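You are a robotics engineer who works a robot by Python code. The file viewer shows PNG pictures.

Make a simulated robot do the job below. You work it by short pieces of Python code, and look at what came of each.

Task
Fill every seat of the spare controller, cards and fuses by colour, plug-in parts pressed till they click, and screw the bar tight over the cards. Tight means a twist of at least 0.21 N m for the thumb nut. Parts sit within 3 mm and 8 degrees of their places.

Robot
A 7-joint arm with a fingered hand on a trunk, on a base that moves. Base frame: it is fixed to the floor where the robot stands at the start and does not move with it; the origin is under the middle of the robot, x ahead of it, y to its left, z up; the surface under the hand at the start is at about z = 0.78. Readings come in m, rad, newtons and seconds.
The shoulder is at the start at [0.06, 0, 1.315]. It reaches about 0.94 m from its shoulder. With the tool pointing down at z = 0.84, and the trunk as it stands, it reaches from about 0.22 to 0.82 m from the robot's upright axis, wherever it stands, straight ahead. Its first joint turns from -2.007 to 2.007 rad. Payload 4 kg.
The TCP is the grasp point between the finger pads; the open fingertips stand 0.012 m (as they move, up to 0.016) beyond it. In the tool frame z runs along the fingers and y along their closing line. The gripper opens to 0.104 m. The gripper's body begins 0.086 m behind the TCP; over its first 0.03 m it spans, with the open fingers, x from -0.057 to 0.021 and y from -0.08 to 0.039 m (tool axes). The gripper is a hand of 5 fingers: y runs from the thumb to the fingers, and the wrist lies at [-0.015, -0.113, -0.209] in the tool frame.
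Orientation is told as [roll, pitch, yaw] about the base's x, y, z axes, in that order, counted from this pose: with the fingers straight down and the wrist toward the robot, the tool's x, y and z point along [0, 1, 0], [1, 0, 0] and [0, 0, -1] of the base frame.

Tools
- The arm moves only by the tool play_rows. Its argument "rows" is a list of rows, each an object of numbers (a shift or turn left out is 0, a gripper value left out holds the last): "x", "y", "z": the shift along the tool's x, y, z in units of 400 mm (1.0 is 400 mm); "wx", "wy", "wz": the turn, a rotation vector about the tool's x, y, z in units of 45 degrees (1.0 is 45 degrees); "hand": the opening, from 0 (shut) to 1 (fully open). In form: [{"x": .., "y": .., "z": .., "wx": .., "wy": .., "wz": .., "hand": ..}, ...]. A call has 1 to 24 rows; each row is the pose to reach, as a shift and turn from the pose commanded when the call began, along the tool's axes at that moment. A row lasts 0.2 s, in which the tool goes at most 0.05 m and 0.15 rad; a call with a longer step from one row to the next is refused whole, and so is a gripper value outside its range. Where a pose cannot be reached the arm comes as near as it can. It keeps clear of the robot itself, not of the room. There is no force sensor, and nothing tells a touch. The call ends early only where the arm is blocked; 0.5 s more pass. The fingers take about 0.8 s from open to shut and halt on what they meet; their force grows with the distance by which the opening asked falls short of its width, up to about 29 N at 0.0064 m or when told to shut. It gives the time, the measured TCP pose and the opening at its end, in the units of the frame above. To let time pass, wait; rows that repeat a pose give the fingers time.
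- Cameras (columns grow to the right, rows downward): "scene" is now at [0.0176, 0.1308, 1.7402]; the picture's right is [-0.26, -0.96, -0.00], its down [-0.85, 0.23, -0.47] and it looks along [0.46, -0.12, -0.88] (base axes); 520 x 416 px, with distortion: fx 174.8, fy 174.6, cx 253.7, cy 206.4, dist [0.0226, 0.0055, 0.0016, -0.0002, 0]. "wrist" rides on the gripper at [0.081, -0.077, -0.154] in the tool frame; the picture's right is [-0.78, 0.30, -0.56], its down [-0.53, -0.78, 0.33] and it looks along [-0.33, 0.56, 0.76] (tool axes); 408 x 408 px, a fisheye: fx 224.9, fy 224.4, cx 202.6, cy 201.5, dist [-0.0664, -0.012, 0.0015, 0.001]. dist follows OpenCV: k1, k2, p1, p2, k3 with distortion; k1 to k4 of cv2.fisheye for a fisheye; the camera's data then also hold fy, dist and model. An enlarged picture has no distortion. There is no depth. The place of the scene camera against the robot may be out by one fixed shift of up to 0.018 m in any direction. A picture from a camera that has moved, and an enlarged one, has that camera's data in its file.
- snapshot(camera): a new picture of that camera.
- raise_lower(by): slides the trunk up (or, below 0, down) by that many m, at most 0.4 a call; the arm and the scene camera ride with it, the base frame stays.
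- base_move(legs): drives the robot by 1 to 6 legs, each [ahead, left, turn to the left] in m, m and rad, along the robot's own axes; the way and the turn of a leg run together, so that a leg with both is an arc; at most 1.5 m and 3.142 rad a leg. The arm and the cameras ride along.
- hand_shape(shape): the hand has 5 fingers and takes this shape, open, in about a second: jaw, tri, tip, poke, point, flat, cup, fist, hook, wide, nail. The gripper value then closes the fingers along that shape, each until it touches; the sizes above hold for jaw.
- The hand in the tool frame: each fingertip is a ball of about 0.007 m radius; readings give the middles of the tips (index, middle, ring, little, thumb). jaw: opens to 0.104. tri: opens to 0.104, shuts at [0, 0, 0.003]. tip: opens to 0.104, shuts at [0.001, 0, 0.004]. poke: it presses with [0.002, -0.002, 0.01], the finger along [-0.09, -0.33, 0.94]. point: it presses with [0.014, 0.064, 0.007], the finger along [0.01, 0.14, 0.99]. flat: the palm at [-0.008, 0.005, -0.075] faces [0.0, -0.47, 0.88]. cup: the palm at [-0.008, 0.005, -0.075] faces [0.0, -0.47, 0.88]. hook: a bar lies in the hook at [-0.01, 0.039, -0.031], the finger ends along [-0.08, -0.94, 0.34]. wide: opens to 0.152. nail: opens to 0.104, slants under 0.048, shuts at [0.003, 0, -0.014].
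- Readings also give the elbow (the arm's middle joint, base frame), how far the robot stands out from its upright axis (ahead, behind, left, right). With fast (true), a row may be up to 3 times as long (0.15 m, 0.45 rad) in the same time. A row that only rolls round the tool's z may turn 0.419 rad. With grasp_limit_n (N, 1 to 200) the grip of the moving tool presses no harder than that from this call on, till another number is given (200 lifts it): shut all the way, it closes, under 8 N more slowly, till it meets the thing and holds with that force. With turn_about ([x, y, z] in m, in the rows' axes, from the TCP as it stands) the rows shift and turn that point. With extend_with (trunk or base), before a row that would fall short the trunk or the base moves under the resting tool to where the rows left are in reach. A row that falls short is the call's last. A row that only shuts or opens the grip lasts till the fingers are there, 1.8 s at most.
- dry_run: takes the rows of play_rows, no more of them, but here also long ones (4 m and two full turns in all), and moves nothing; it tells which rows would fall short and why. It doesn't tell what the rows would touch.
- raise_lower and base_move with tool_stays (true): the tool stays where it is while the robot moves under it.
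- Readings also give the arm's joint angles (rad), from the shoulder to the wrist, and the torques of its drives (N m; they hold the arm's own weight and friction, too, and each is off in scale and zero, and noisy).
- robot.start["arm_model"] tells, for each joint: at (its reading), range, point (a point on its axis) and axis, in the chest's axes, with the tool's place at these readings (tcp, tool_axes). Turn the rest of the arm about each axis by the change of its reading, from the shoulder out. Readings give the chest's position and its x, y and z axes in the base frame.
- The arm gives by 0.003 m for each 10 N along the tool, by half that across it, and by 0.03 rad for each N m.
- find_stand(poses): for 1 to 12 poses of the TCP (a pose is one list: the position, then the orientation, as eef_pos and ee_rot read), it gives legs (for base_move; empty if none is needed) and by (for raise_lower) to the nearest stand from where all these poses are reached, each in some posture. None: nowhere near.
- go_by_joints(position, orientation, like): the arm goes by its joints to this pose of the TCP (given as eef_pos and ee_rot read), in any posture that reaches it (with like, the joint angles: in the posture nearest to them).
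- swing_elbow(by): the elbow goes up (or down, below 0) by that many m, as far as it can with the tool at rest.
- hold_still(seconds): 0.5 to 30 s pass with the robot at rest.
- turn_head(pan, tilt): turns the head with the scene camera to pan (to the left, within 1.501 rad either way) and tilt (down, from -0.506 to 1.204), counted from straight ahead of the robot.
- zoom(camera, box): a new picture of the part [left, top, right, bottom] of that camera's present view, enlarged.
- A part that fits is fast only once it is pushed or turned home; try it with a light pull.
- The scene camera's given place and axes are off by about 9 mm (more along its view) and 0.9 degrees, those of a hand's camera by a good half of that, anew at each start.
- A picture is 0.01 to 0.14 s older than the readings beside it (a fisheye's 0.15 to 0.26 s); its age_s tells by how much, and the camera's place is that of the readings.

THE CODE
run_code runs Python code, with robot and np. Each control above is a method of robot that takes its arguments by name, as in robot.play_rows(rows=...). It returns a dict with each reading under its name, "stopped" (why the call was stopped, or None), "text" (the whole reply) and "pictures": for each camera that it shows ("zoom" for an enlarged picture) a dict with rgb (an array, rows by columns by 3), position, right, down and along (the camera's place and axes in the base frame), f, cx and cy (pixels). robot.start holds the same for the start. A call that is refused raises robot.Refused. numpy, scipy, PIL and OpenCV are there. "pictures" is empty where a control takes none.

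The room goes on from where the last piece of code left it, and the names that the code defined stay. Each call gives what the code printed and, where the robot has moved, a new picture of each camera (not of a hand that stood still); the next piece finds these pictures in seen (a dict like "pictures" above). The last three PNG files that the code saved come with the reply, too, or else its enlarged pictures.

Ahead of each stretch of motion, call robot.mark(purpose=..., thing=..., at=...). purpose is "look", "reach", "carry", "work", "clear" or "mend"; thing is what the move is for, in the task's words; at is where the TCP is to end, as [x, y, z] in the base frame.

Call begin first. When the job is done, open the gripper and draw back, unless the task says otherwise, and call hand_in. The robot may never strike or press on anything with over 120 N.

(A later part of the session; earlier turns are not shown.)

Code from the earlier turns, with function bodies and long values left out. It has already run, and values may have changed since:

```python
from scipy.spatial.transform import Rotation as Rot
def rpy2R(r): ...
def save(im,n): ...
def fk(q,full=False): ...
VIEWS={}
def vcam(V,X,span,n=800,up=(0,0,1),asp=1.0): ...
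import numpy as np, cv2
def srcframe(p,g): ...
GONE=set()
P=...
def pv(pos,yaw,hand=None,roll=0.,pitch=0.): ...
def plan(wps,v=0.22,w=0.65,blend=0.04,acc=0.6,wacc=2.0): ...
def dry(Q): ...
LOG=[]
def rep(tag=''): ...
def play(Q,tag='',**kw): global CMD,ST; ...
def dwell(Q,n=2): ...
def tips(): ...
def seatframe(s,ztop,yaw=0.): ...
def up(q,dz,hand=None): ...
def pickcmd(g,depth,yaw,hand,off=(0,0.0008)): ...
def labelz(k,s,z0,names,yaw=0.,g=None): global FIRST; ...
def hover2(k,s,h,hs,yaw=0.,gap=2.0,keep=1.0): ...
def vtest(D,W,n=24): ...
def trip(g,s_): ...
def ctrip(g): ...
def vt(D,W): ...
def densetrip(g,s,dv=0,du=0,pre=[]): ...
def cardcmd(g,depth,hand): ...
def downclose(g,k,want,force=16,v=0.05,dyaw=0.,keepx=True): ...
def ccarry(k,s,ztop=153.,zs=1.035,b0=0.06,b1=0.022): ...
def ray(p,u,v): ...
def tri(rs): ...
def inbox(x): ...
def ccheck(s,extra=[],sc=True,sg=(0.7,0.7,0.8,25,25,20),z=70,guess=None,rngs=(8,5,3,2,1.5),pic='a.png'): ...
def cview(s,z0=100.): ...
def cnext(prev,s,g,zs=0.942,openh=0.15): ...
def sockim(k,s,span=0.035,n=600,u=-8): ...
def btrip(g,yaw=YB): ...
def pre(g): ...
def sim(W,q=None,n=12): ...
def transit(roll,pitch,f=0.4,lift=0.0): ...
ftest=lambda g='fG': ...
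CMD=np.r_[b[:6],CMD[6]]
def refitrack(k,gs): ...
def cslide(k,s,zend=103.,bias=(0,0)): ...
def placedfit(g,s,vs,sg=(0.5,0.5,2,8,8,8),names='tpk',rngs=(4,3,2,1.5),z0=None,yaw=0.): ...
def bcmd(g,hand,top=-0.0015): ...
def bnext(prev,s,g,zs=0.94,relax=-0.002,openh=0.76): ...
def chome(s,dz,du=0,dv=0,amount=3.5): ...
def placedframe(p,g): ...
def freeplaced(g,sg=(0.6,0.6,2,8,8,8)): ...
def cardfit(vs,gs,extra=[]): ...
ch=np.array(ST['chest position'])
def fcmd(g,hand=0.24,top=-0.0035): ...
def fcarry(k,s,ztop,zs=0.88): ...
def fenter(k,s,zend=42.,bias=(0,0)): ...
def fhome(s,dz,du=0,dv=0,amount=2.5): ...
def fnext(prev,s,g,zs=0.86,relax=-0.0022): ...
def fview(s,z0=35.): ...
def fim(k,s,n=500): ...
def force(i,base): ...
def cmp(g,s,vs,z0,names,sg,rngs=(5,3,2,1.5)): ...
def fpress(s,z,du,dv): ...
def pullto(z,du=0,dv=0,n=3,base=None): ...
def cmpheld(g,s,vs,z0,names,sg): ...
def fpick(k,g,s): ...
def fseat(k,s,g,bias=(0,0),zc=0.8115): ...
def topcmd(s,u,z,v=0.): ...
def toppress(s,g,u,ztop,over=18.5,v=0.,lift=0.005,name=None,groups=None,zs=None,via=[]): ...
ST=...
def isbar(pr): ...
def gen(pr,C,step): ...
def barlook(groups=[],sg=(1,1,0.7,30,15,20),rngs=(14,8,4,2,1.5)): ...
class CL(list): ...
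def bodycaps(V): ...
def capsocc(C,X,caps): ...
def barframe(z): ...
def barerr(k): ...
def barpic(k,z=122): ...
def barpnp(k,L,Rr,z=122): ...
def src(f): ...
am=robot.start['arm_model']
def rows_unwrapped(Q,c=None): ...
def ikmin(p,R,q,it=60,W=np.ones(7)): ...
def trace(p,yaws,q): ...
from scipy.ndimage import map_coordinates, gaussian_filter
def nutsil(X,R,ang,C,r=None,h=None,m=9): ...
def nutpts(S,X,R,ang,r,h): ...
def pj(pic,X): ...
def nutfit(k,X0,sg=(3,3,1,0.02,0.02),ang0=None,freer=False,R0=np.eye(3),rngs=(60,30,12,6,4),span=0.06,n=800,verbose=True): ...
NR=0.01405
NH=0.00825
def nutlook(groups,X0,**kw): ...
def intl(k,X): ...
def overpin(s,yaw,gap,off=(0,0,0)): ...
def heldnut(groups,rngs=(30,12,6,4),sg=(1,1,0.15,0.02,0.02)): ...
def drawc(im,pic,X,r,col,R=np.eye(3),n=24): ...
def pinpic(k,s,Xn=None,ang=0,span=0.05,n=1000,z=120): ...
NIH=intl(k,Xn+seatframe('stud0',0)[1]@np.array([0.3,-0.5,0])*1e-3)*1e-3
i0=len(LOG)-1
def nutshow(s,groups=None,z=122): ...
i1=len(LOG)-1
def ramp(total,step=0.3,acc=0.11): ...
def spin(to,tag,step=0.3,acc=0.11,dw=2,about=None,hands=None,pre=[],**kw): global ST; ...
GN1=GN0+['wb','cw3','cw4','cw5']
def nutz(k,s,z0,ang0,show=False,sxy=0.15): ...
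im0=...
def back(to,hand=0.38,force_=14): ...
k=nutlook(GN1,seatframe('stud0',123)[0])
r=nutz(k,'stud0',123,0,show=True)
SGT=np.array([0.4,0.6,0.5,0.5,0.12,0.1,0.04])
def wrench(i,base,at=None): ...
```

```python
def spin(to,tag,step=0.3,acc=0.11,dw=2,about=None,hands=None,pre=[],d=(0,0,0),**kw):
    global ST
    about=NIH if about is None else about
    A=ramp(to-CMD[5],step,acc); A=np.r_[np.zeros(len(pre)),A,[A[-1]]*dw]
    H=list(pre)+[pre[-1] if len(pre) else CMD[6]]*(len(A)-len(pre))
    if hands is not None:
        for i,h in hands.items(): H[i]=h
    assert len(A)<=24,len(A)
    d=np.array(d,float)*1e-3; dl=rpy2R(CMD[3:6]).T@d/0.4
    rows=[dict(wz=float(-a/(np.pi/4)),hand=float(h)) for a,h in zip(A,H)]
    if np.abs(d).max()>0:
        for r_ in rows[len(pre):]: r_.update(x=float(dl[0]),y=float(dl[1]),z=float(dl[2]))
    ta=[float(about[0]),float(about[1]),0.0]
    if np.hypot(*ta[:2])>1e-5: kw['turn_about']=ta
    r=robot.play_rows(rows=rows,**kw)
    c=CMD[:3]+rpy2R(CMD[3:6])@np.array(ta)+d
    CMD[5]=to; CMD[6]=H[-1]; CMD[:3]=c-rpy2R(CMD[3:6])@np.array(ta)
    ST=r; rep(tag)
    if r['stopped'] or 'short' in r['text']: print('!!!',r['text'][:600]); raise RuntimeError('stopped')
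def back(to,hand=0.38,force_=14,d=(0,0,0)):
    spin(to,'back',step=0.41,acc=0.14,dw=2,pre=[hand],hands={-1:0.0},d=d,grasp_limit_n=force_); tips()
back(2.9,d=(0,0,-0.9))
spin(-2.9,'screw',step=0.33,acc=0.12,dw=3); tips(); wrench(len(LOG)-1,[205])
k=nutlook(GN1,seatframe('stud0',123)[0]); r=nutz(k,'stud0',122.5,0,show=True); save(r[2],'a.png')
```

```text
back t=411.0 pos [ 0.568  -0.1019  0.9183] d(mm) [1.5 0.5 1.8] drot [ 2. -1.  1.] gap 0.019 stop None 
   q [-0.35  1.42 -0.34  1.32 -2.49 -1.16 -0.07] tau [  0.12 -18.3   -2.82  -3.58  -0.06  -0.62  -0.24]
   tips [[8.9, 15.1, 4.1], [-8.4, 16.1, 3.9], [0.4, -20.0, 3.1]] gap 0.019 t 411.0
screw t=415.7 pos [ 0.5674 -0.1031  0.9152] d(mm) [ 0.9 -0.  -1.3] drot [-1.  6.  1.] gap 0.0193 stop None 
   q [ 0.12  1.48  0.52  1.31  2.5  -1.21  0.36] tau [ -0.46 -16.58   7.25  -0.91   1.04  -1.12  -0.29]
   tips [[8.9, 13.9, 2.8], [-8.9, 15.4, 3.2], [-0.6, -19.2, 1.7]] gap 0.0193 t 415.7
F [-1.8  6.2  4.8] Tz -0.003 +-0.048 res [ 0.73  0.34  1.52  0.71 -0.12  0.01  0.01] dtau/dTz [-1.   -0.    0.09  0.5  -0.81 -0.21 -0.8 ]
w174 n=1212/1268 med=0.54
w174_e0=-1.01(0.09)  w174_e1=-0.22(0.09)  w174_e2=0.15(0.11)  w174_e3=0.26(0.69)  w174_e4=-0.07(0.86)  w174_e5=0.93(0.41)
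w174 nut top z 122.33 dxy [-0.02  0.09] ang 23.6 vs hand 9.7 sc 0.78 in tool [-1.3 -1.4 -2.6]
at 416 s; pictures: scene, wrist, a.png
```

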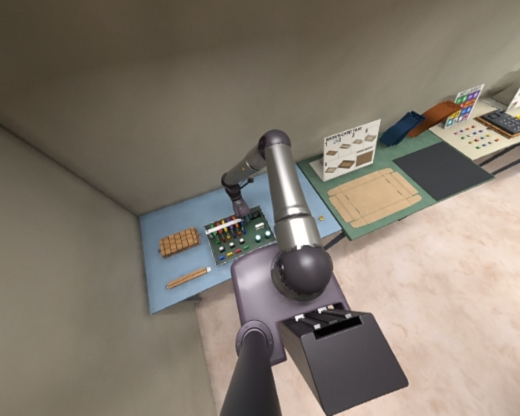

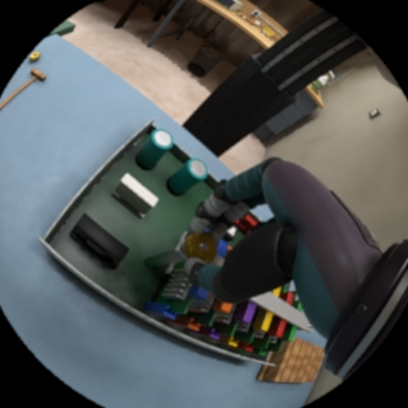

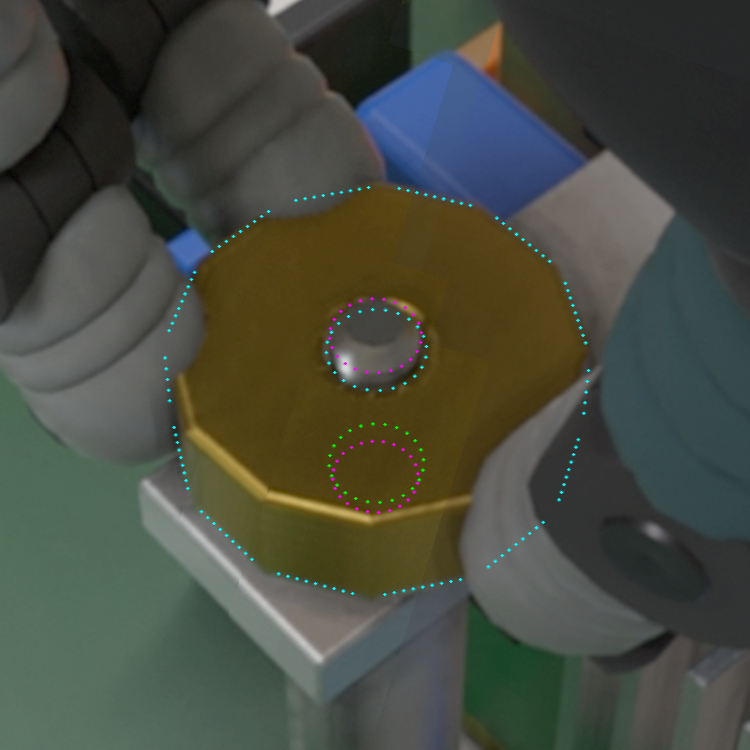

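```python
back(2.9,d=(0,0.3,-0.5))
spin(-2.9,'screw',step=0.33,acc=0.12,dw=3); tips(); wrench(len(LOG)-1,[205])
k=nutlook(GN1,seatframe('stud0',122)[0]); r=nutz(k,'stud0',121.5,0,show=True); save(r[2],'a.png')
```

```text
back t=421.9 pos [ 0.5676 -0.1017  0.9168] d(mm) [1.1 0.4 0.8] drot [-6. -1.  1.] gap 0.0211 stop None 
   q [-0.35  1.42 -0.34  1.32 -2.5  -1.16 -0.06] tau [  0.27 -17.39  -3.01  -3.96  -0.13  -0.73  -0.19]
   tips [[9.1, 16.4, 3.9], [-8.7, 16.1, 4.1], [0.1, -21.1, 2.9]] gap 0.0211 t 421.9
screw t=426.8 pos [ 0.5671 -0.1011  0.916 ] d(mm) [0.6 1.7 0. ] drot [ 8.  2. -2.] gap 0.0175 stop None 
   q [ 0.13  1.49  0.53  1.31  2.49 -1.2   0.37] tau [  0.28 -17.75   5.33  -0.84   0.55  -1.49  -0.15]
   tips [[9.3, 13.9, 3.7], [-8.7, 13.9, 4.0], [0.4, -19.3, 3.8]] gap 0.0175 t 426.8
F [-1.4  3.3  5.6] Tz -0.020 +-0.048 res [ 0.33 -0.19  0.9   1.1  -0.11  0.03  0.01] dtau/dTz [-1.   -0.    0.08  0.51 -0.81 -0.22 -0.8 ]
w175 n=1192/1255 med=0.55
w175_e0=-1.26(0.08)  w175_e1=-0.14(0.09)  w175_e2=-0.62(0.11)  w175_e3=-1.23(0.69)  w175_e4=0.03(0.84)  w175_e5=0.04(0.42)
w175 nut top z 121.51 dxy [-0.11  0.04] ang 22.1 vs hand 8.2 sc 0.80 in tool [ 0.9 -1.5 -2.5]
at 427 s; pictures: scene, wrist, a.png
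```

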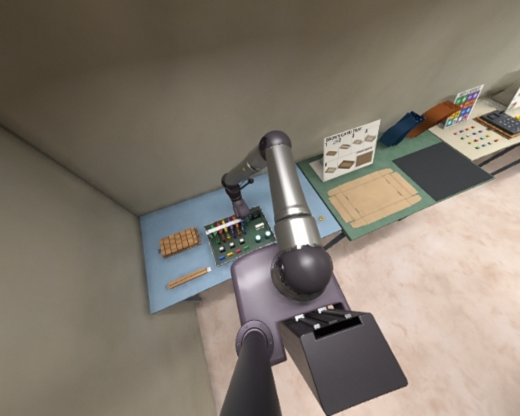

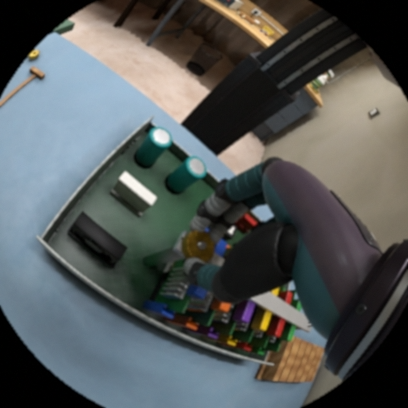

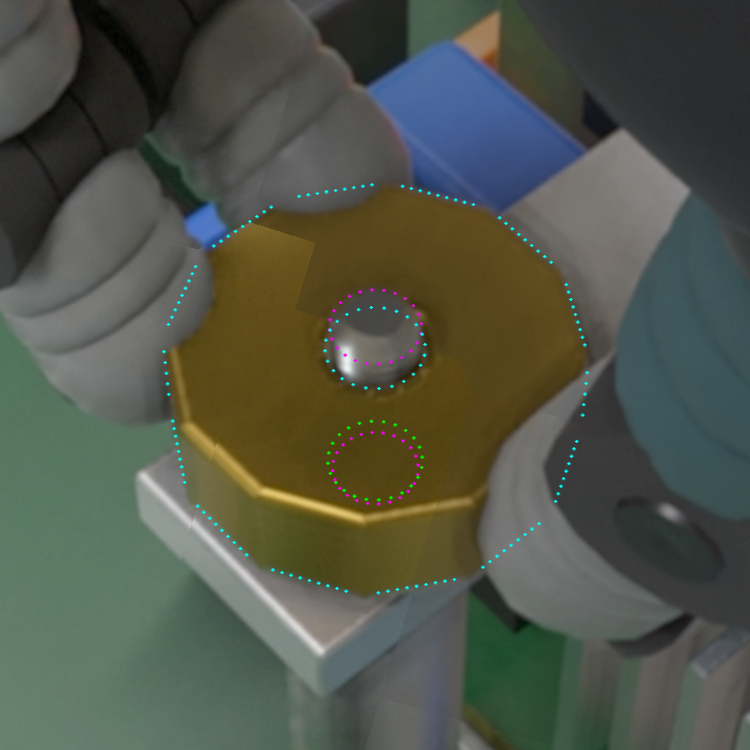

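```python
from collections import Counter
print(Counter(L[0].split(' ')[0] if not L[0].startswith('to ') else 'to' for L in LOG))
AXm=np.array(am['axis']); AXm/=np.linalg.norm(AXm,axis=1)[:,None]; q0m=np.array(am['at'])
def linkR(q):
    R=np.eye(3); out=[]
    for j in range(7):
        R=R@Rot.from_rotvec(AXm[j]*(q[j]-q0m[j])).as_matrix(); out.append(R)
    return out
def greg(q,j):
    Rs=linkR(q); a=Rs[j]@AXm[j]; g=np.array([0,0,-1.])
    return np.r_[1,[a@np.cross(Rs[l][:,i],g) for l in range(j,7) for i in range(3)]]
qs=np.array([L[2]['joint angles'] for L in LOG]); ts=np.array([L[2]['joint torques'] for L in LOG])
free=np.array([not any(w in L[0] for w in ('press','pull','screw','push','seat')) for L in LOG])
GM=[]; 
good=free.copy()
for it in range(4):
    GM=[]; RES=[]
    for j in range(7):
        A=np.array([greg(q,j) for q in qs]); 
        c=np.linalg.solve(A[good].T@A[good]+1e-3*np.eye(A.shape[1]),A[good].T@ts[good,j]); GM.append(c); RES.append(ts[:,j]-A@c)
    RES=np.array(RES).T; sd=1.48*np.median(np.abs(RES[good]),0)
    good=free&((RES/sd)**2).sum(1).__lt__(18)
    print(good.sum(),np.round(sd,3))
def gbase(q): return np.array([greg(q,j)@GM[j] for j in range(7)])
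SGT=sd.copy()
def wrench(i=-1,pr=True):
    s=LOG[i][2]; q=np.array(s['joint angles']); p,R,Ps,As=fk(q,True)
    at=p+R@np.array([NIH[0],NIH[1],0.003])
    J=np.vstack([np.cross(As,at-Ps).T,As.T]).T
    d=np.array(s['joint torques'])-gbase(q)
    A=np.r_[J/SGT[:,None],np.c_[np.zeros((2,3)),np.eye(2)/0.08,np.zeros(2)]]; w=np.linalg.lstsq(A,np.r_[d/SGT,0,0],rcond=None)[0]; cov=np.linalg.inv(A.T@A)
    if pr: print(i,LOG[i][0],'F',np.round(w[:3],1),'Txy',np.round(w[3:5],2),'Tz %.3f +-%.3f'%(w[5],np.sqrt(cov[5,5])),'res',np.round(d-J@w,2))
    return w
for i in range(195,len(LOG)): wrench(i)
```

```text
Counter({'press': 37, 'pull': 26, 'grip': 20, 'open': 20, 'carry': 19, 'to': 19, 'enter': 8, 'down': 7, 'align': 6, 'slide': 6, 'lift': 5, 'screw': 5, 'wait': 4, 'shape': 4, 'regrip': 3, 'back': 3, 'bar': 2, 'on': 2, 'way': 1, 'hover': 1, 'ease': 1, 'centre': 1, 'loosen': 1, 'press7': 1, 'press12': 1, 'press15': 1, 'set': 1, 'relax': 1, 'away': 1, 'funnel': 1, 'joints': 1, 'trunk': 1, 'over': 1, 'rise': 1})
122 [0.212 0.421 0.402 0.367 0.073 0.152 0.028]
115 [0.178 0.299 0.245 0.324 0.048 0.078 0.024]
114 [0.171 0.302 0.228 0.316 0.046 0.069 0.022]
114 [0.173 0.302 0.22  0.313 0.047 0.071 0.021]
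195 rise F [-0.4 -0.5  0.9] Txy [0.04 0.05] Tz 0.025 +-0.047 res [ 0.13 -0.27 -0.12 -0.02 -0.03  0.06  0.  ]
196 to nut1 F [ 0.5  0.7 -1.5] Txy [-0.02  0.04] Tz 0.007 +-0.041 res [-0.08 -0.11  0.02  0.   -0.01  0.02  0.  ]
197 grip F [-0.1  0.   0.7] Txy [-0.01  0.  ] Tz 0.022 +-0.040 res [-0.01 -0.1   0.05  0.16 -0.    0.02 -0.  ]
198 carry F [-0.  -0.4  0.8] Txy [ 0.04 -0.03] Tz 0.003 +-0.038 res [ 0.07 -0.14  0.04  0.41  0.01  0.01 -0.  ]
199 on pin F [-0.3  0.1 -5. ] Txy [-0.05 -0.01] Tz 0.003 +-0.038 res [-0.03 -0.21  0.16  0.15 -0.01  0.03  0.  ]
200 on pin F [ 0.1 -0.4  0.6] Txy [-0.01 -0.  ] Tz 0.016 +-0.038 res [-0.02 -0.03  0.    0.04 -0.    0.01  0.  ]
201 down F [-0.3 -0.1  0.2] Txy [-0.03 -0.01] Tz 0.018 +-0.038 res [-0.12 -0.06 -0.12  0.17  0.    0.01  0.  ]
202 down F [ 0.3 -1.6  0.3] Txy [-0.01 -0.01] Tz 0.024 +-0.038 res [-0.13  0.06 -0.26  0.12  0.01 -0.01 -0.  ]
203 down F [-0.3 -2.3 -4. ] Txy [-0.05 -0.03] Tz 0.024 +-0.038 res [-0.26 -0.11 -0.32  0.49  0.01  0.02 -0.  ]
204 screw F [ 3.1 -1.  -6.1] Txy [-0.01  0.07] Tz -0.064 +-0.044 res [ 0.05 -0.5   0.04 -0.3  -0.    0.1  -0.  ]
205 screw F [-1.2 -3.5 -2.6] Txy [0.01 0.  ] Tz 0.010 +-0.037 res [-0.1  -0.19 -0.29 -0.02  0.02  0.01 -0.  ]
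206 back F [-0.1  0.1  0. ] Txy [0.05 0.02] Tz -0.028 +-0.037 res [ 0.12  0.17  0.   -0.31  0.01 -0.03 -0.  ]
207 screw F [-3.7  1.6  2.2] Txy [-0.01 -0.06] Tz 0.027 +-0.037 res [ 0.41  0.3   0.97  0.9  -0.06  0.01  0.01]
208 back F [ 0.6  0.1 -0.2] Txy [ 0.   -0.02] Tz 0.017 +-0.036 res [-0.01 -0.17  0.01  0.36  0.    0.02 -0.  ]
209 screw F [-2.8  2.6  2.6] Txy [ 0.04 -0.04] Tz 0.004 +-0.038 res [ 0.57  0.45  1.16  0.82 -0.06  0.    0.01]
210 back F [ 0.1 -0.3 -0.7] Txy [0.01 0.02] Tz -0.019 +-0.036 res [-0.02  0.23 -0.12 -0.37  0.   -0.03 -0.  ]
211 screw F [-2.5 -0.2  3.5] Txy [-0.   -0.07] Tz 0.018 +-0.037 res [ 0.23 -0.1   0.49  1.09 -0.04  0.04  0.01]
at 427 s; pictures: none, as the robot has not moved
```

```python
back(2.9,force_=20,d=(0,0,-0.1)); wrench()
k=nutlook(GN1,seatframe('stud0',122)[0]); r=nutz(k,'stud0',121.5,0)
y=2.9
for st in (1.0,0.7,0.7,0.7,0.7,0.7):
    y-=st
    spin(y,'screw',step=0.25,acc=0.12,dw=2); w=wrench(); tips()
    if w[5]<-0.09: break
k=nutlook(GN1,seatframe('stud0',122)[0]); r=nutz(k,'stud0',121.2,0,show=True); save(r[2],'a.png')
```

```text
back t=433.2 pos [ 0.5662 -0.1018  0.9146] d(mm) [-0.3  0.3 -1.3] drot [-2.  0. -3.] gap 0.0203 stop None 
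   q [-0.34  1.42 -0.33  1.32 -2.5  -1.16 -0.06] tau [  0.24 -17.85  -2.79  -3.53  -0.13  -0.94  -0.2 ]
   tips [[9.2, 15.0, 4.7], [-8.4, 16.0, 4.1], [0.4, -19.3, 3.8]] gap 0.0203 t 433.2
-1 back F [-0.3 -0.2  0.5] Txy [0.03 0.01] Tz -0.009 +-0.036 res [ 0.04  0.07 -0.06 -0.06  0.01 -0.01 -0.  ]
w176 n=952/1041 med=0.61
w176_e0=-0.58(0.09)  w176_e1=0.10(0.11)  w176_e2=0.96(0.15)  w176_e3=-0.16(0.90)  w176_e4=1.17(0.83)  w176_e5=-0.49(0.52)
w176 nut top z 121.55 dxy [0.03 0.14] ang 22.2 vs hand 6.1 sc 1.01 in tool [-0.6 -1.8 -1.9]
screw t=435.4 pos [ 0.5664 -0.1013  0.9146] d(mm) [-1.1 -0.2 -1.3] drot [-0.  4.  3.] gap 0.018 stop None 
   q [-0.11  1.35 -0.22  1.56 -1.97 -0.93  0.22] tau [  0.34 -17.93  -1.59  -3.97   0.19  -0.65  -0.25]
-1 screw F [ 1.6 -0.4  1.1] Txy [-0.03  0.05] Tz 0.041 +-0.043 res [-0.06  0.08 -0.   -0.51 -0.02 -0.01  0.01]
   tips [[9.6, 14.0, 4.0], [-10.1, 15.9, 4.4], [0.2, -18.6, 1.8]] gap 0.018 t 435.4
screw t=436.9 pos [ 0.5685 -0.1021  0.9155] d(mm) [ 0.1 -1.  -0.4] drot [-5.  7. -2.] gap 0.018 stop None 
   q [ 0.08  1.3  -0.04  1.8  -1.36 -0.67  0.09] tau [  0.81 -17.11   0.3   -3.52   0.34  -1.01  -0.3 ]
-1 screw F [ 3.3 -0.7  0.4] Txy [0.08 0.01] Tz 0.008 +-0.046 res [ 0.16  0.36 -0.09 -0.46 -0.03 -0.07  0.  ]
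   tips [[10.1, 13.9, 3.5], [-9.4, 15.3, 3.8], [0.9, -17.5, 2.6]] gap 0.018 t 436.9
screw t=438.5 pos [ 0.5692 -0.1021  0.9154] d(mm) [ 0.1 -0.3 -0.5] drot [ 0.  4. -0.] gap 0.0176 stop None 
   q [ 0.    1.31  0.01  1.99 -0.42 -0.78 -0.11] tau [  0.95 -17.18  -1.11  -3.21   0.46  -1.3   -0.27]
-1 screw F [ 5.3 -1.9 -1.9] Txy [0.  0.1] Tz -0.028 +-0.045 res [-0.32 -0.57 -0.47 -0.54 -0.03  0.1   0.01]
   tips [[10.1, 13.9, 3.5], [-8.7, 14.0, 3.1], [0.4, -18.4, 2.7]] gap 0.0176 t 438.5
screw t=440.0 pos [ 0.5692 -0.1021  0.9153] d(mm) [-0.1  0.6 -0.6] drot [ 1.  3. -2.] gap 0.0168 stop None 
   q [-0.17  1.32  0.1   2.01  0.42 -0.86 -0.02] tau [  1.35 -16.08  -2.53  -1.03   0.33  -1.36  -0.25]
-1 screw F [ 3.5 -3.6 -1.4] Txy [0.07 0.05] Tz 0.033 +-0.045 res [-0.38 -0.54 -0.93 -0.01 -0.04  0.11  0.02]
   tips [[10.4, 12.9, 3.6], [-8.7, 14.0, 3.1], [0.2, -17.4, 2.2]] gap 0.0168 t 440.0
screw t=441.5 pos [ 0.5699 -0.1025  0.9156] d(mm) [ 1.1  1.  -0.3] drot [4. 2. 2.] gap 0.0168 stop None 
   q [-0.25  1.32  0.22  1.87  1.23 -0.85 -0.04] tau [  1.27 -14.27  -1.73   2.64   0.76  -1.34  -0.22]
-1 screw F [-3.6 -4.6  1.9] Txy [ 0.06 -0.11] Tz -0.085 +-0.046 res [-0.44 -0.11 -0.83  1.02 -0.06  0.05  0.02]
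   tips [[9.7, 13.0, 3.0], [-8.9, 15.1, 4.4], [-2.8, -17.7, 2.2]] gap 0.0168 t 441.5
screw t=443.2 pos [ 0.5671 -0.1036  0.9152] d(mm) [-0.8  0.2 -0.7] drot [ 1.  3. 13.] gap 0.0163 stop None 
   q [-0.16  1.37  0.36  1.64  1.84 -1.02 -0.07] tau [  1.23 -17.03   0.6   -1.89   0.03  -1.37   0.05]
-1 screw F [ 0.5 -2.7  0.6] Txy [ 0.02 -0.  ] Tz -0.244 +-0.044 res [-0.21 -0.36 -0.47  0.15  0.02  0.06 -0.  ]
   tips [[8.7, 12.1, 2.4], [-7.2, 14.4, 3.4], [-4.3, -18.7, 2.5]] gap 0.0163 t 443.2
w177 n=1340/1496 med=0.54
w177_e0=-0.45(0.07)  w177_e1=-0.25(0.07)  w177_e2=-0.55(0.12)  w177_e3=0.49(0.70)  w177_e4=-1.15(0.56)  w177_e5=-0.57(0.44)
w177 nut top z 121.07 dxy [-0.17 -0.18] ang 9.0 vs hand 10.7 sc 0.93 in tool [ 0.4 -2.1 -2.2]
at 443 s; pictures: scene, wrist, a.png
```

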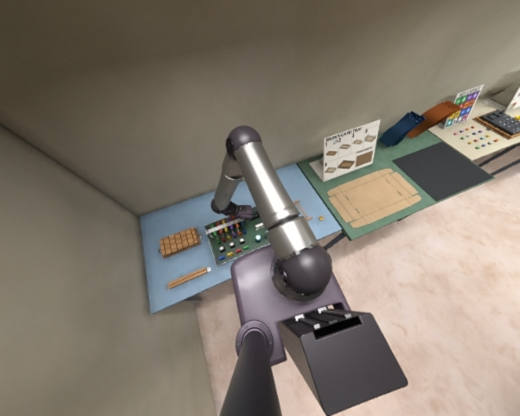

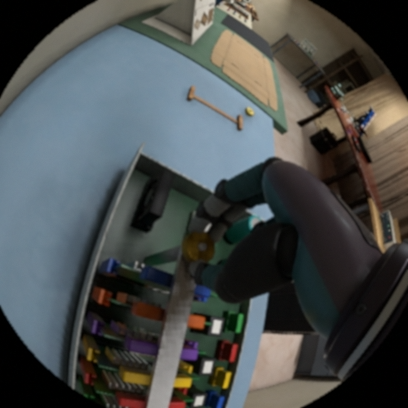

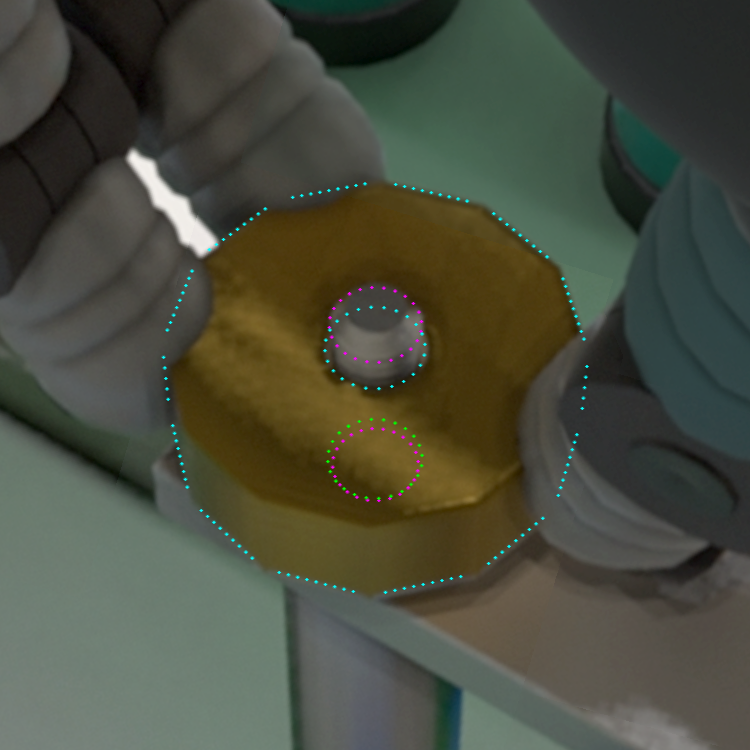

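```python
spin(CMD[5]-0.25,'screw',step=0.1,acc=0.1,dw=3); w=wrench(); tips()
k=nutlook(GN1,seatframe('stud0',122)[0]); r=nutz(k,'stud0',121.0,0,show=True); save(r[2],'a.png')
```

```text
screw t=444.5 pos [ 0.5647 -0.1022  0.9162] d(mm) [-2.8  1.6  0.3] drot [-1.  2.  8.] gap 0.0163 stop None 
   q [-0.11  1.4   0.4   1.55  2.   -1.09 -0.02] tau [  1.29 -18.37   1.38  -5.08  -0.52  -1.03   0.23]
-1 screw F [ 4.  -1.9  0.1] Txy [-0.03  0.06] Tz -0.368 +-0.043 res [-0.22  0.06 -0.34 -0.87  0.04 -0.02 -0.01]
   tips [[9.8, 15.0, 3.9], [-8.8, 13.1, 2.5], [-5.6, -18.6, 3.0]] gap 0.0163 t 444.5
w178 n=1365/1469 med=0.64
w178_e0=-0.20(0.07)  w178_e1=-0.89(0.07)  w178_e2=-0.78(0.13)  w178_e3=-0.16(0.72)  w178_e4=-1.90(0.61)  w178_e5=0.69(0.45)
w178 nut top z 121.19 dxy [-0.02 -0.02] ang 0.5 vs hand 16.5 sc 0.81 in tool [ 2.7 -2.  -2.3]
at 445 s; pictures: scene, wrist, a.png
```

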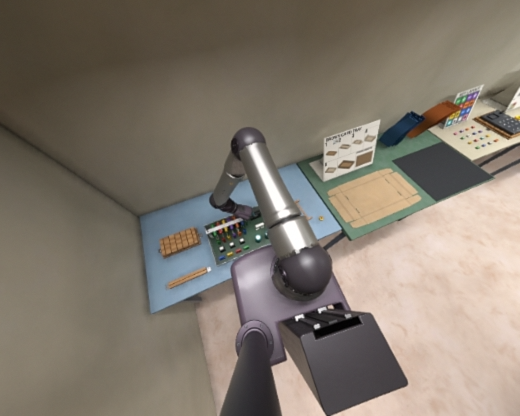

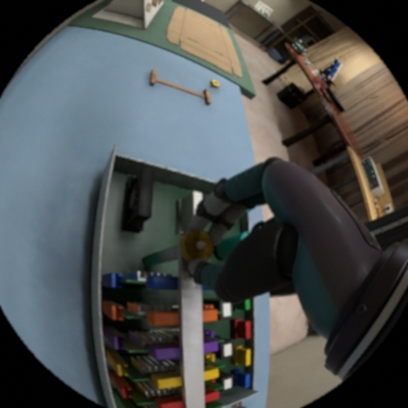

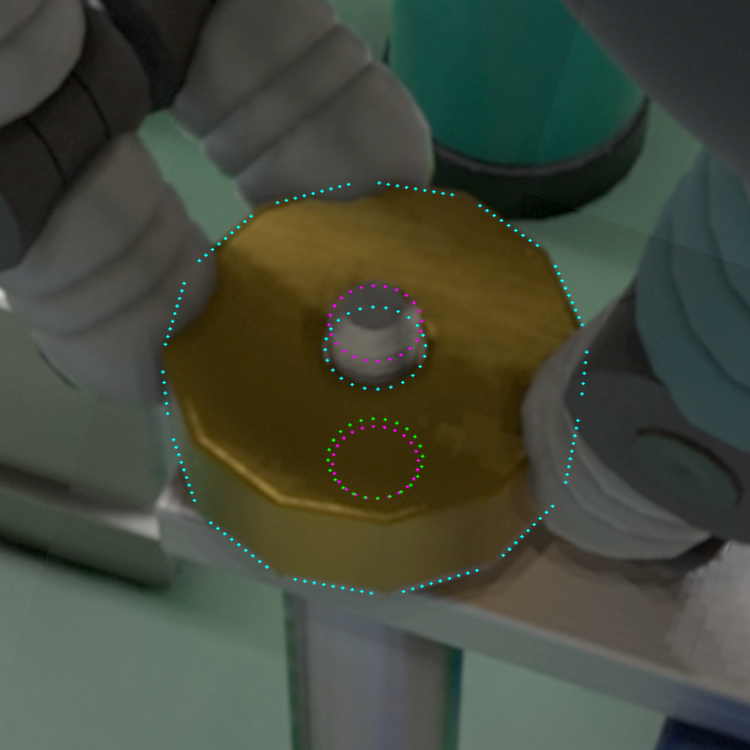

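```python
def tracepath(q,wps,n=25,chh=None):
    chh=ch if chh is None else chh
    out=[]; p0,y0=wps[0]
    for p1,y1 in wps[1:]:
        m=max(n,int(abs(y1-y0)/0.05))
        for a in np.linspace(0,1,m+1)[1:]:
            y=y0+(y1-y0)*a; q=ikmin(p0+(p1-p0)*a-chh,rpy2R([0,0,y]),q); out.append(np.r_[y,q])
        p0,y0=p1,y1
    return np.array(out)
qn=np.array(ST['joint angles']); pn2=np.array([0.4831,-0.5641,0.7945]); ps1=seatframe('stud1',122)[0]
for yp in (0.3,1.2):
    A=tracepath(qn,[(CMD[:3],CMD[5]),(pn2+[0,0,0.14],yp),(pn2,yp),(pn2+[0,0,0.14],yp+0.3),(ps1,2.9)])
    print('pick yaw',yp,'min|q6| %.2f'%np.abs(A[:,6]).min(),'maxstep %.2f'%np.abs(np.diff(A[:,1:],axis=0)).max(),'end',np.round(A[-1],2))
    q=A[-1,1:]
    for cyc in range(2):
        B=tracepath(q,[(ps1,2.9),(ps1,-2.9)]); d=np.abs(np.diff(B[:,1:],axis=0)).max(1)/np.abs(np.diff(B[:,0]))
        print('  fwd: max rate %.1f at yaw %.2f'%(d.max(),B[d.argmax(),0]),'min|q6| %.2f'%np.abs(B[:,6]).min(),'end',np.round(B[-1],2))
        C=tracepath(B[-1,1:],[(ps1,-2.9),(ps1,2.9)]); q=C[-1,1:]; print('  back end',np.round(C[-1],2))
    for i in range(0,len(B),10): print('    ',np.round(B[i],2))
```

```text
pick yaw 0.3 min|q6| 0.75 maxstep 0.11 end [ 2.9  -0.65  1.46 -0.19  1.12 -2.43 -1.18  0.33]
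  fwd: max rate 2.0 at yaw 1.44 min|q6| 0.47 end [-2.9  -0.46  1.52  0.31  1.    3.03 -1.26  0.41]
  back end [ 2.9  -0.65  1.46 -0.19  1.12 -2.43 -1.18  0.33]
  fwd: max rate 2.0 at yaw 1.44 min|q6| 0.47 end [-2.9  -0.46  1.52  0.31  1.    3.03 -1.26  0.41]
  back end [ 2.9  -0.65  1.46 -0.19  1.12 -2.43 -1.18  0.33]
     [ 2.85 -0.64  1.45 -0.19  1.14 -2.41 -1.16  0.35]
     [ 2.35 -0.54  1.38 -0.13  1.34 -2.14 -0.93  0.48]
     [ 1.84 -0.43  1.32  0.    1.55 -1.77 -0.65  0.45]
     [ 1.34 -0.36  1.3   0.12  1.73 -0.99 -0.49  0.05]
     [ 0.83 -0.58  1.29  0.02  1.84 -0.23 -0.63 -0.02]
     [ 0.33 -0.79  1.29 -0.03  1.84  0.43 -0.62  0.04]
     [-0.18 -0.99  1.3  -0.11  1.75  1.23 -0.51 -0.1 ]
     [-0.68 -0.91  1.32  0.04  1.57  1.9  -0.73 -0.38]
     [-1.19 -0.81  1.38  0.16  1.36  2.24 -0.99 -0.36]
     [-1.69 -0.72  1.45  0.22  1.16  2.51 -1.2  -0.2 ]
     [-2.19 -0.63  1.5   0.26  1.01  2.74 -1.31  0.02]
     [-2.7  -0.51  1.52  0.29  0.98  2.95 -1.3   0.3 ]
pick yaw 1.2 min|q6| 0.77 maxstep 0.10 end [ 2.9  -0.73  1.48 -0.33  1.12 -2.28 -1.24  0.27]
  fwd: max rate 3.2 at yaw -0.23 min|q6| 0.28 end [-2.9  -0.54  1.5   0.16  1.    3.2  -1.25  0.33]
  back end [ 2.9  -0.73  1.48 -0.34  1.12 -2.26 -1.24  0.27]
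  fwd: max rate 3.5 at yaw -0.23 min|q6| 0.26 end [-2.9  -0.54  1.5   0.15  1.    3.21 -1.25  0.32]
  back end [ 2.9  -0.74  1.48 -0.35  1.12 -2.25 -1.25  0.26]
     [ 2.85 -0.73  1.48 -0.34  1.14 -2.24 -1.23  0.28]
     [ 2.35 -0.65  1.4  -0.28  1.34 -1.97 -1.03  0.42]
     [ 1.84 -0.57  1.33 -0.17  1.55 -1.61 -0.79  0.42]
     [ 1.34 -0.54  1.29 -0.07  1.73 -1.   -0.63  0.23]
     [ 0.83 -0.7   1.29 -0.1   1.84 -0.29 -0.66  0.17]
     [ 0.33 -0.91  1.3  -0.15  1.84  0.36 -0.58  0.23]
     [-0.18 -1.22  1.35 -0.36  1.75  1.25 -0.29  0.09]
     [-0.68 -1.04  1.32 -0.12  1.57  2.09 -0.61 -0.47]
     [-1.19 -0.92  1.37  0.01  1.36  2.42 -0.92 -0.44]
     [-1.69 -0.81  1.44  0.07  1.16  2.68 -1.15 -0.29]
     [-2.19 -0.71  1.49  0.11  1.01  2.91 -1.29 -0.05]
     [-2.7  -0.59  1.51  0.14  0.98  3.12 -1.29  0.21]
at 445 s; pictures: none, as the robot has not moved
```

```python
robot.mark(purpose='clear',thing='thumb nut',at=[float(CMD[0]),float(CMD[1]),0.945])
q=up(CMD,0,0.39); play(np.array([q]),'open'); tips(); wrench()
k=nutlook(GN1,seatframe('stud0',122)[0]); r=nutz(k,'stud0',121.0,0,show=True); save(r[2],'b.png')
qe=pickcmd('nut2',0.0032,0.9,0.39); qe[:3]+=[0,0.0005,0]
robot.mark(purpose='reach',thing='thumb nut',at=[float(x) for x in qe[:3]])
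a=up(CMD,0.034); a[5]+=0.05
b=up(qe,0.07); b[5]=0.8
Q=plan([a,b,qe],v=0.24,w=0.72,blend=0.016); print(len(Q),dry(Q)[:60]); print(np.round(Q[:4],3))
play(dwell(Q,3),'to nut2'); tips()
GB2=['st0','cap1@','cap2@','wr','wb','fan@','wh@','bar@']
k=nutlook(GB2,srcframe(P,'nut2')[0]); p,R=VIEWS[k]['T']; print('true-cmd',np.round((p-CMD[:3])*1000,1))
N=nutfit(k,srcframe(P,'nut2')[0],sg=(3,3,0.3,0.001,0.001)); print(intl(k,N['X'])); save(N['im'],'a.png')
```

```text
open t=446.1 pos [ 0.5691 -0.1032  0.9145] d(mm) [ 1.6  0.6 -1.4] drot [-4.  1. -2.] gap 0.0412 stop None 
   q [-0.11  1.4   0.41  1.54  2.   -1.1  -0.02] tau [  0.14 -16.61   3.11  -2.05  -0.11  -0.81  -0.22]
   tips [[9.4, 28.2, 4.2], [-8.8, 27.8, 4.6], [-0.3, -28.2, 2.5]] gap 0.0412 t 446.1
-1 open F [-0.2 -0.1 -0.2] Txy [-0.01 -0.03] Tz 0.039 +-0.043 res [ 0.01  0.02  0.07  0.23 -0.01 -0.    0.  ]
w179 n=1344/1443 med=0.67
w179_e0=-1.22(0.07)  w179_e1=-0.89(0.07)  w179_e2=0.47(0.13)  w179_e3=0.34(0.70)  w179_e4=-1.34(0.61)  w179_e5=-0.22(0.46)
w179 nut top z 121.38 dxy [-0.04 -0.14] ang 3.1 vs hand 19.1 sc 1.19 in tool [-0.2 -2.1 -2.1]
22 every row is in reach
fingertips at the last pose, as now be
[[ 0.568 -0.104  0.928  0.     0.    -1.832  0.39 ]
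 [ 0.565 -0.116  0.947  0.     0.    -1.733  0.39 ]
 [ 0.561 -0.141  0.943  0.     0.    -1.59   0.39 ]
 [ 0.556 -0.166  0.938  0.     0.    -1.446  0.39 ]]
to nut2 t=452.5 pos [ 0.4837 -0.5631  0.7961] d(mm) [0.8 0.2 0.3] drot [-2.  0.  2.] gap 0.0412 stop None 
   q [ 0.87  1.91 -0.63  0.7  -1.71 -1.26  0.51] tau [ -0.13 -19.06  -2.65  -4.15   0.33  -0.64  -0.25]
   tips [[9.4, 28.2, 4.2], [-8.8, 27.8, 4.6], [-0.3, -28.2, 2.5]] gap 0.0412 t 452.5
w180 n=283/287 med=0.76
w180_e0=-0.19(0.21)  w180_e1=0.71(0.07)  w180_e2=-0.37(0.30)  w180_e3=1.56(0.76)  w180_e4=-1.44(1.07)  w180_e5=-1.65(0.50)
true-cmd [ 1.   1.  -0.2]
nut top [ 482.8  -563.69  795.72] box [-141.8  -557.9    -0.51] tilt [-0. -0.] ang 12.1 r,h 14.05 8.25 score 99/118
[ 0.004  -1.777  -0.0708]
at 453 s; pictures: scene, wrist, b.png, a.png
```

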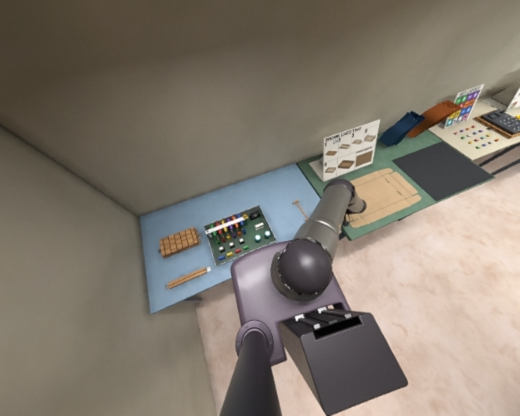

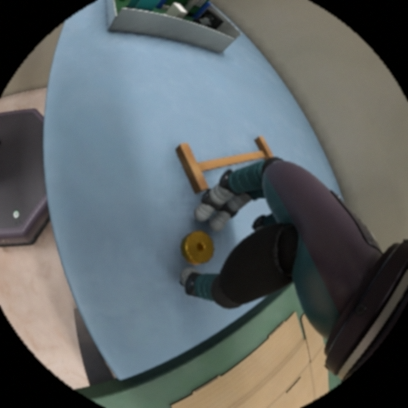

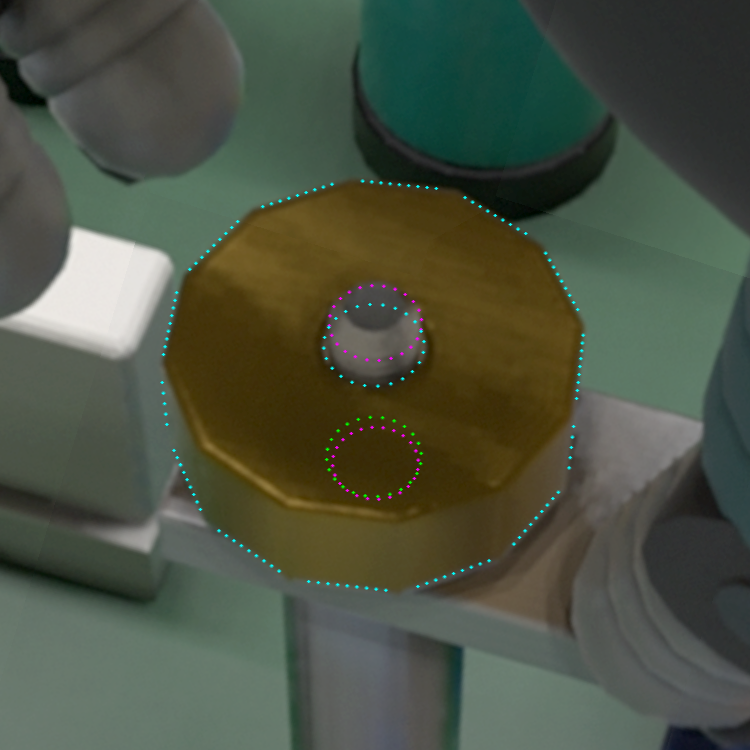

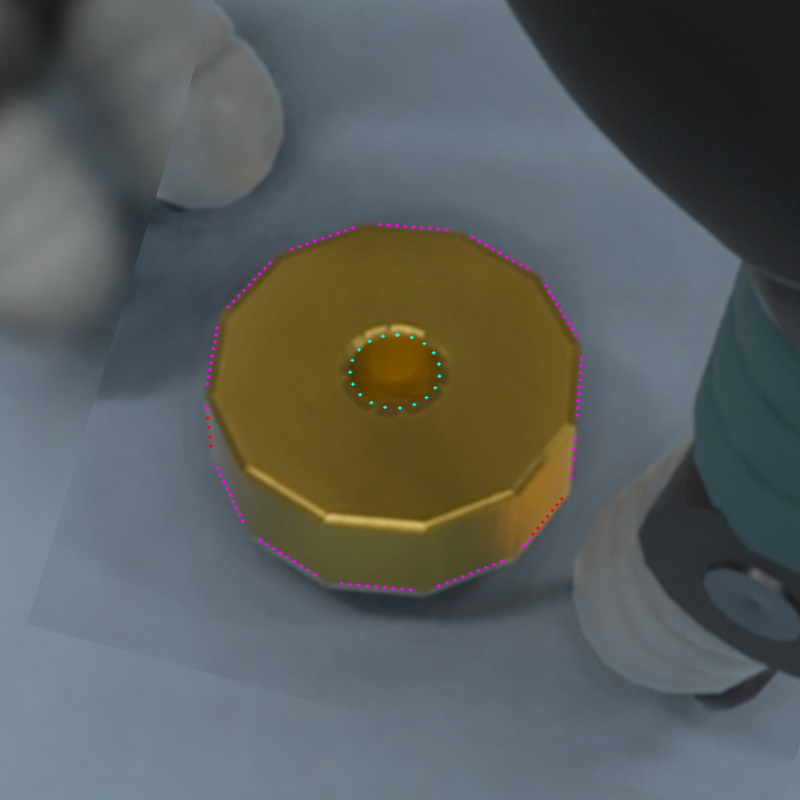

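```python
N0=N
q=up(CMD,-0.0010)
play(np.array([q,up(q,0,0.0),up(q,0,0.0)]),'grip',grasp_limit_n=14); tips()
GONE.add('nut2')
k=nutlook(GB2,N0['X']); p,R=VIEWS[k]['T']; print('true-cmd',np.round((p-CMD[:3])*1000,1))
N=nutfit(k,N0['X'],sg=(2,2,0.2,0.02,0.02),ang0=N0['a'],rngs=(30,12,6,4)); save(N['im'],'a.png'); print(intl(k,N['X']))
```

```text
grip t=454.3 pos [ 0.4843 -0.5624  0.7933] d(mm) [ 1.4  0.9 -1.5] drot [-2.  0.  2.] gap 0.0179 stop None 
   q [ 0.88  1.91 -0.63  0.69 -1.71 -1.26  0.51] tau [  0.1  -18.55  -2.48  -3.85   0.21  -0.77  -0.23]
   tips [[8.4, 16.4, 3.4], [-8.7, 13.9, 4.2], [-0.5, -19.8, 2.8]] gap 0.0179 t 454.3
w181 n=211/217 med=0.65
w181_e0=-0.23(0.43)  w181_e1=-0.05(0.50)  w181_e2=0.54(0.39)  w181_e3=0.96(0.93)  w181_e4=-1.41(1.06)  w181_e5=-0.35(0.94)
true-cmd [ 1.5  0.1 -0.7]
nut top [ 482.72 -563.81  795.63] box [-141.9 -558.    -0.6] tilt [-2.  9.] ang 10.7 r,h 14.05 8.25 score 80/118
[ 0.8714 -1.5591 -1.4956]
at 454 s; pictures: scene, wrist, a.png
```

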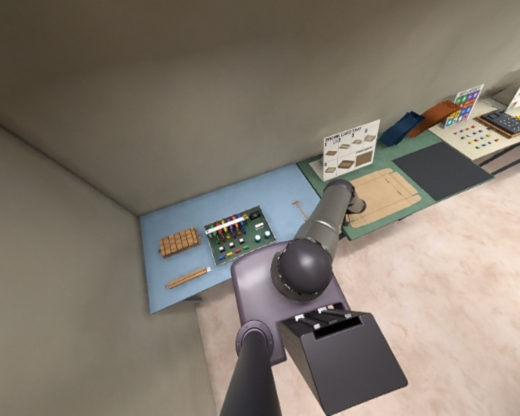

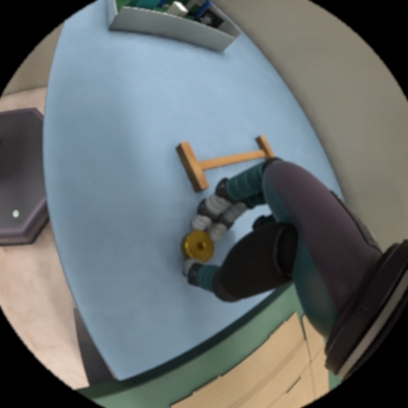

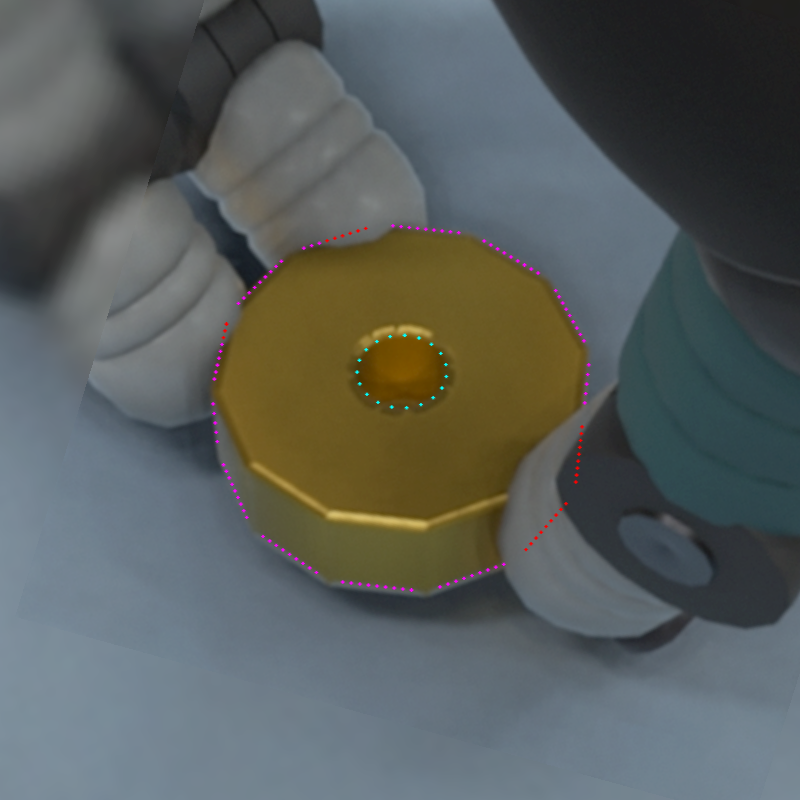

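```python
NIH=intl(k,N['X'])*1e-3; NAH=N['a']-0.9; NIH[0]-=0.0002
Y1=2.7
qe=overpin('stud1',Y1,0.003,(-0.3,-1.2,0.6))
robot.mark(purpose='carry',thing='thumb nut',at=[float(x) for x in qe[:3]])
a=up(CMD,0.055); a[5]=0.95
b=pv([0.511,-0.25,0.955],1.75)
c=up(qe,0.016); c[5]=Y1-0.03
Q=plan([a,b,c,qe],v=0.24,w=0.7,blend=0.03); print(len(Q),dry(Q)[:60]); print(np.round(Q[-6:],3))
play(dwell(Q,3),'carry'); tips(); wrench()
GL=['st0','st1','cG@','cR@','cY@','cP@','cw3','cw4','cw5','rel1@','rel2@','rel3@','rs0','rs1','rs2','fB@','fY@','fR@','fG@','fs0','fs1','fs2','fs3','gp5-1','gp51','gp4-1','gp41','gp3-1','gp31','wl','wb','wf','strip','rack']
k=nutshow('stud1',GL,z=124)
```

```text
18 every row is in reach
fingertips at the last pose, as now be
[[ 0.525 -0.063  0.954  0.     0.     2.22   0.   ]
 [ 0.529 -0.015  0.954  0.     0.     2.338  0.   ]
 [ 0.533  0.032  0.954  0.     0.     2.457  0.   ]
 [ 0.536  0.079  0.953  0.     0.     2.575  0.   ]
 [ 0.539  0.113  0.948  0.     0.     2.67   0.   ]
 [ 0.539  0.117  0.937  0.     0.     2.7    0.   ]]
carry t=459.5 pos [0.538  0.1175 0.9367] d(mm) [-1.4  0.7 -0.5] drot [ 3.  3. -4.] gap 0.0176 stop None 
   q [-0.71  1.41 -0.33  1.24 -2.17 -1.18  0.33] tau [  0.15 -18.81  -2.24  -4.87   0.13  -0.82  -0.18]
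   tips [[9.1, 15.9, 3.0], [-7.7, 13.3, 3.8], [0.0, -18.8, 3.1]] gap 0.0176 t 459.5
-1 carry F [-0.1 -0.2  0.5] Txy [-0.03 -0.  ] Tz 0.016 +-0.041 res [-0.04 -0.01  0.02 -0.12 -0.01  0.01  0.  ]
w182 n=1655/1790 med=0.61
w182_e0=-0.40(0.08)  w182_e1=1.12(0.09)  w182_e2=0.07(0.17)  w182_e3=0.44(0.75)  w182_e4=-0.84(0.70)  w182_e5=-0.22(0.44)
pred nut top [ -0.99 110.68 142.56] true-cmd [-0.8  1.7  0.1]
at 459 s; pictures: scene, wrist, a.png
```

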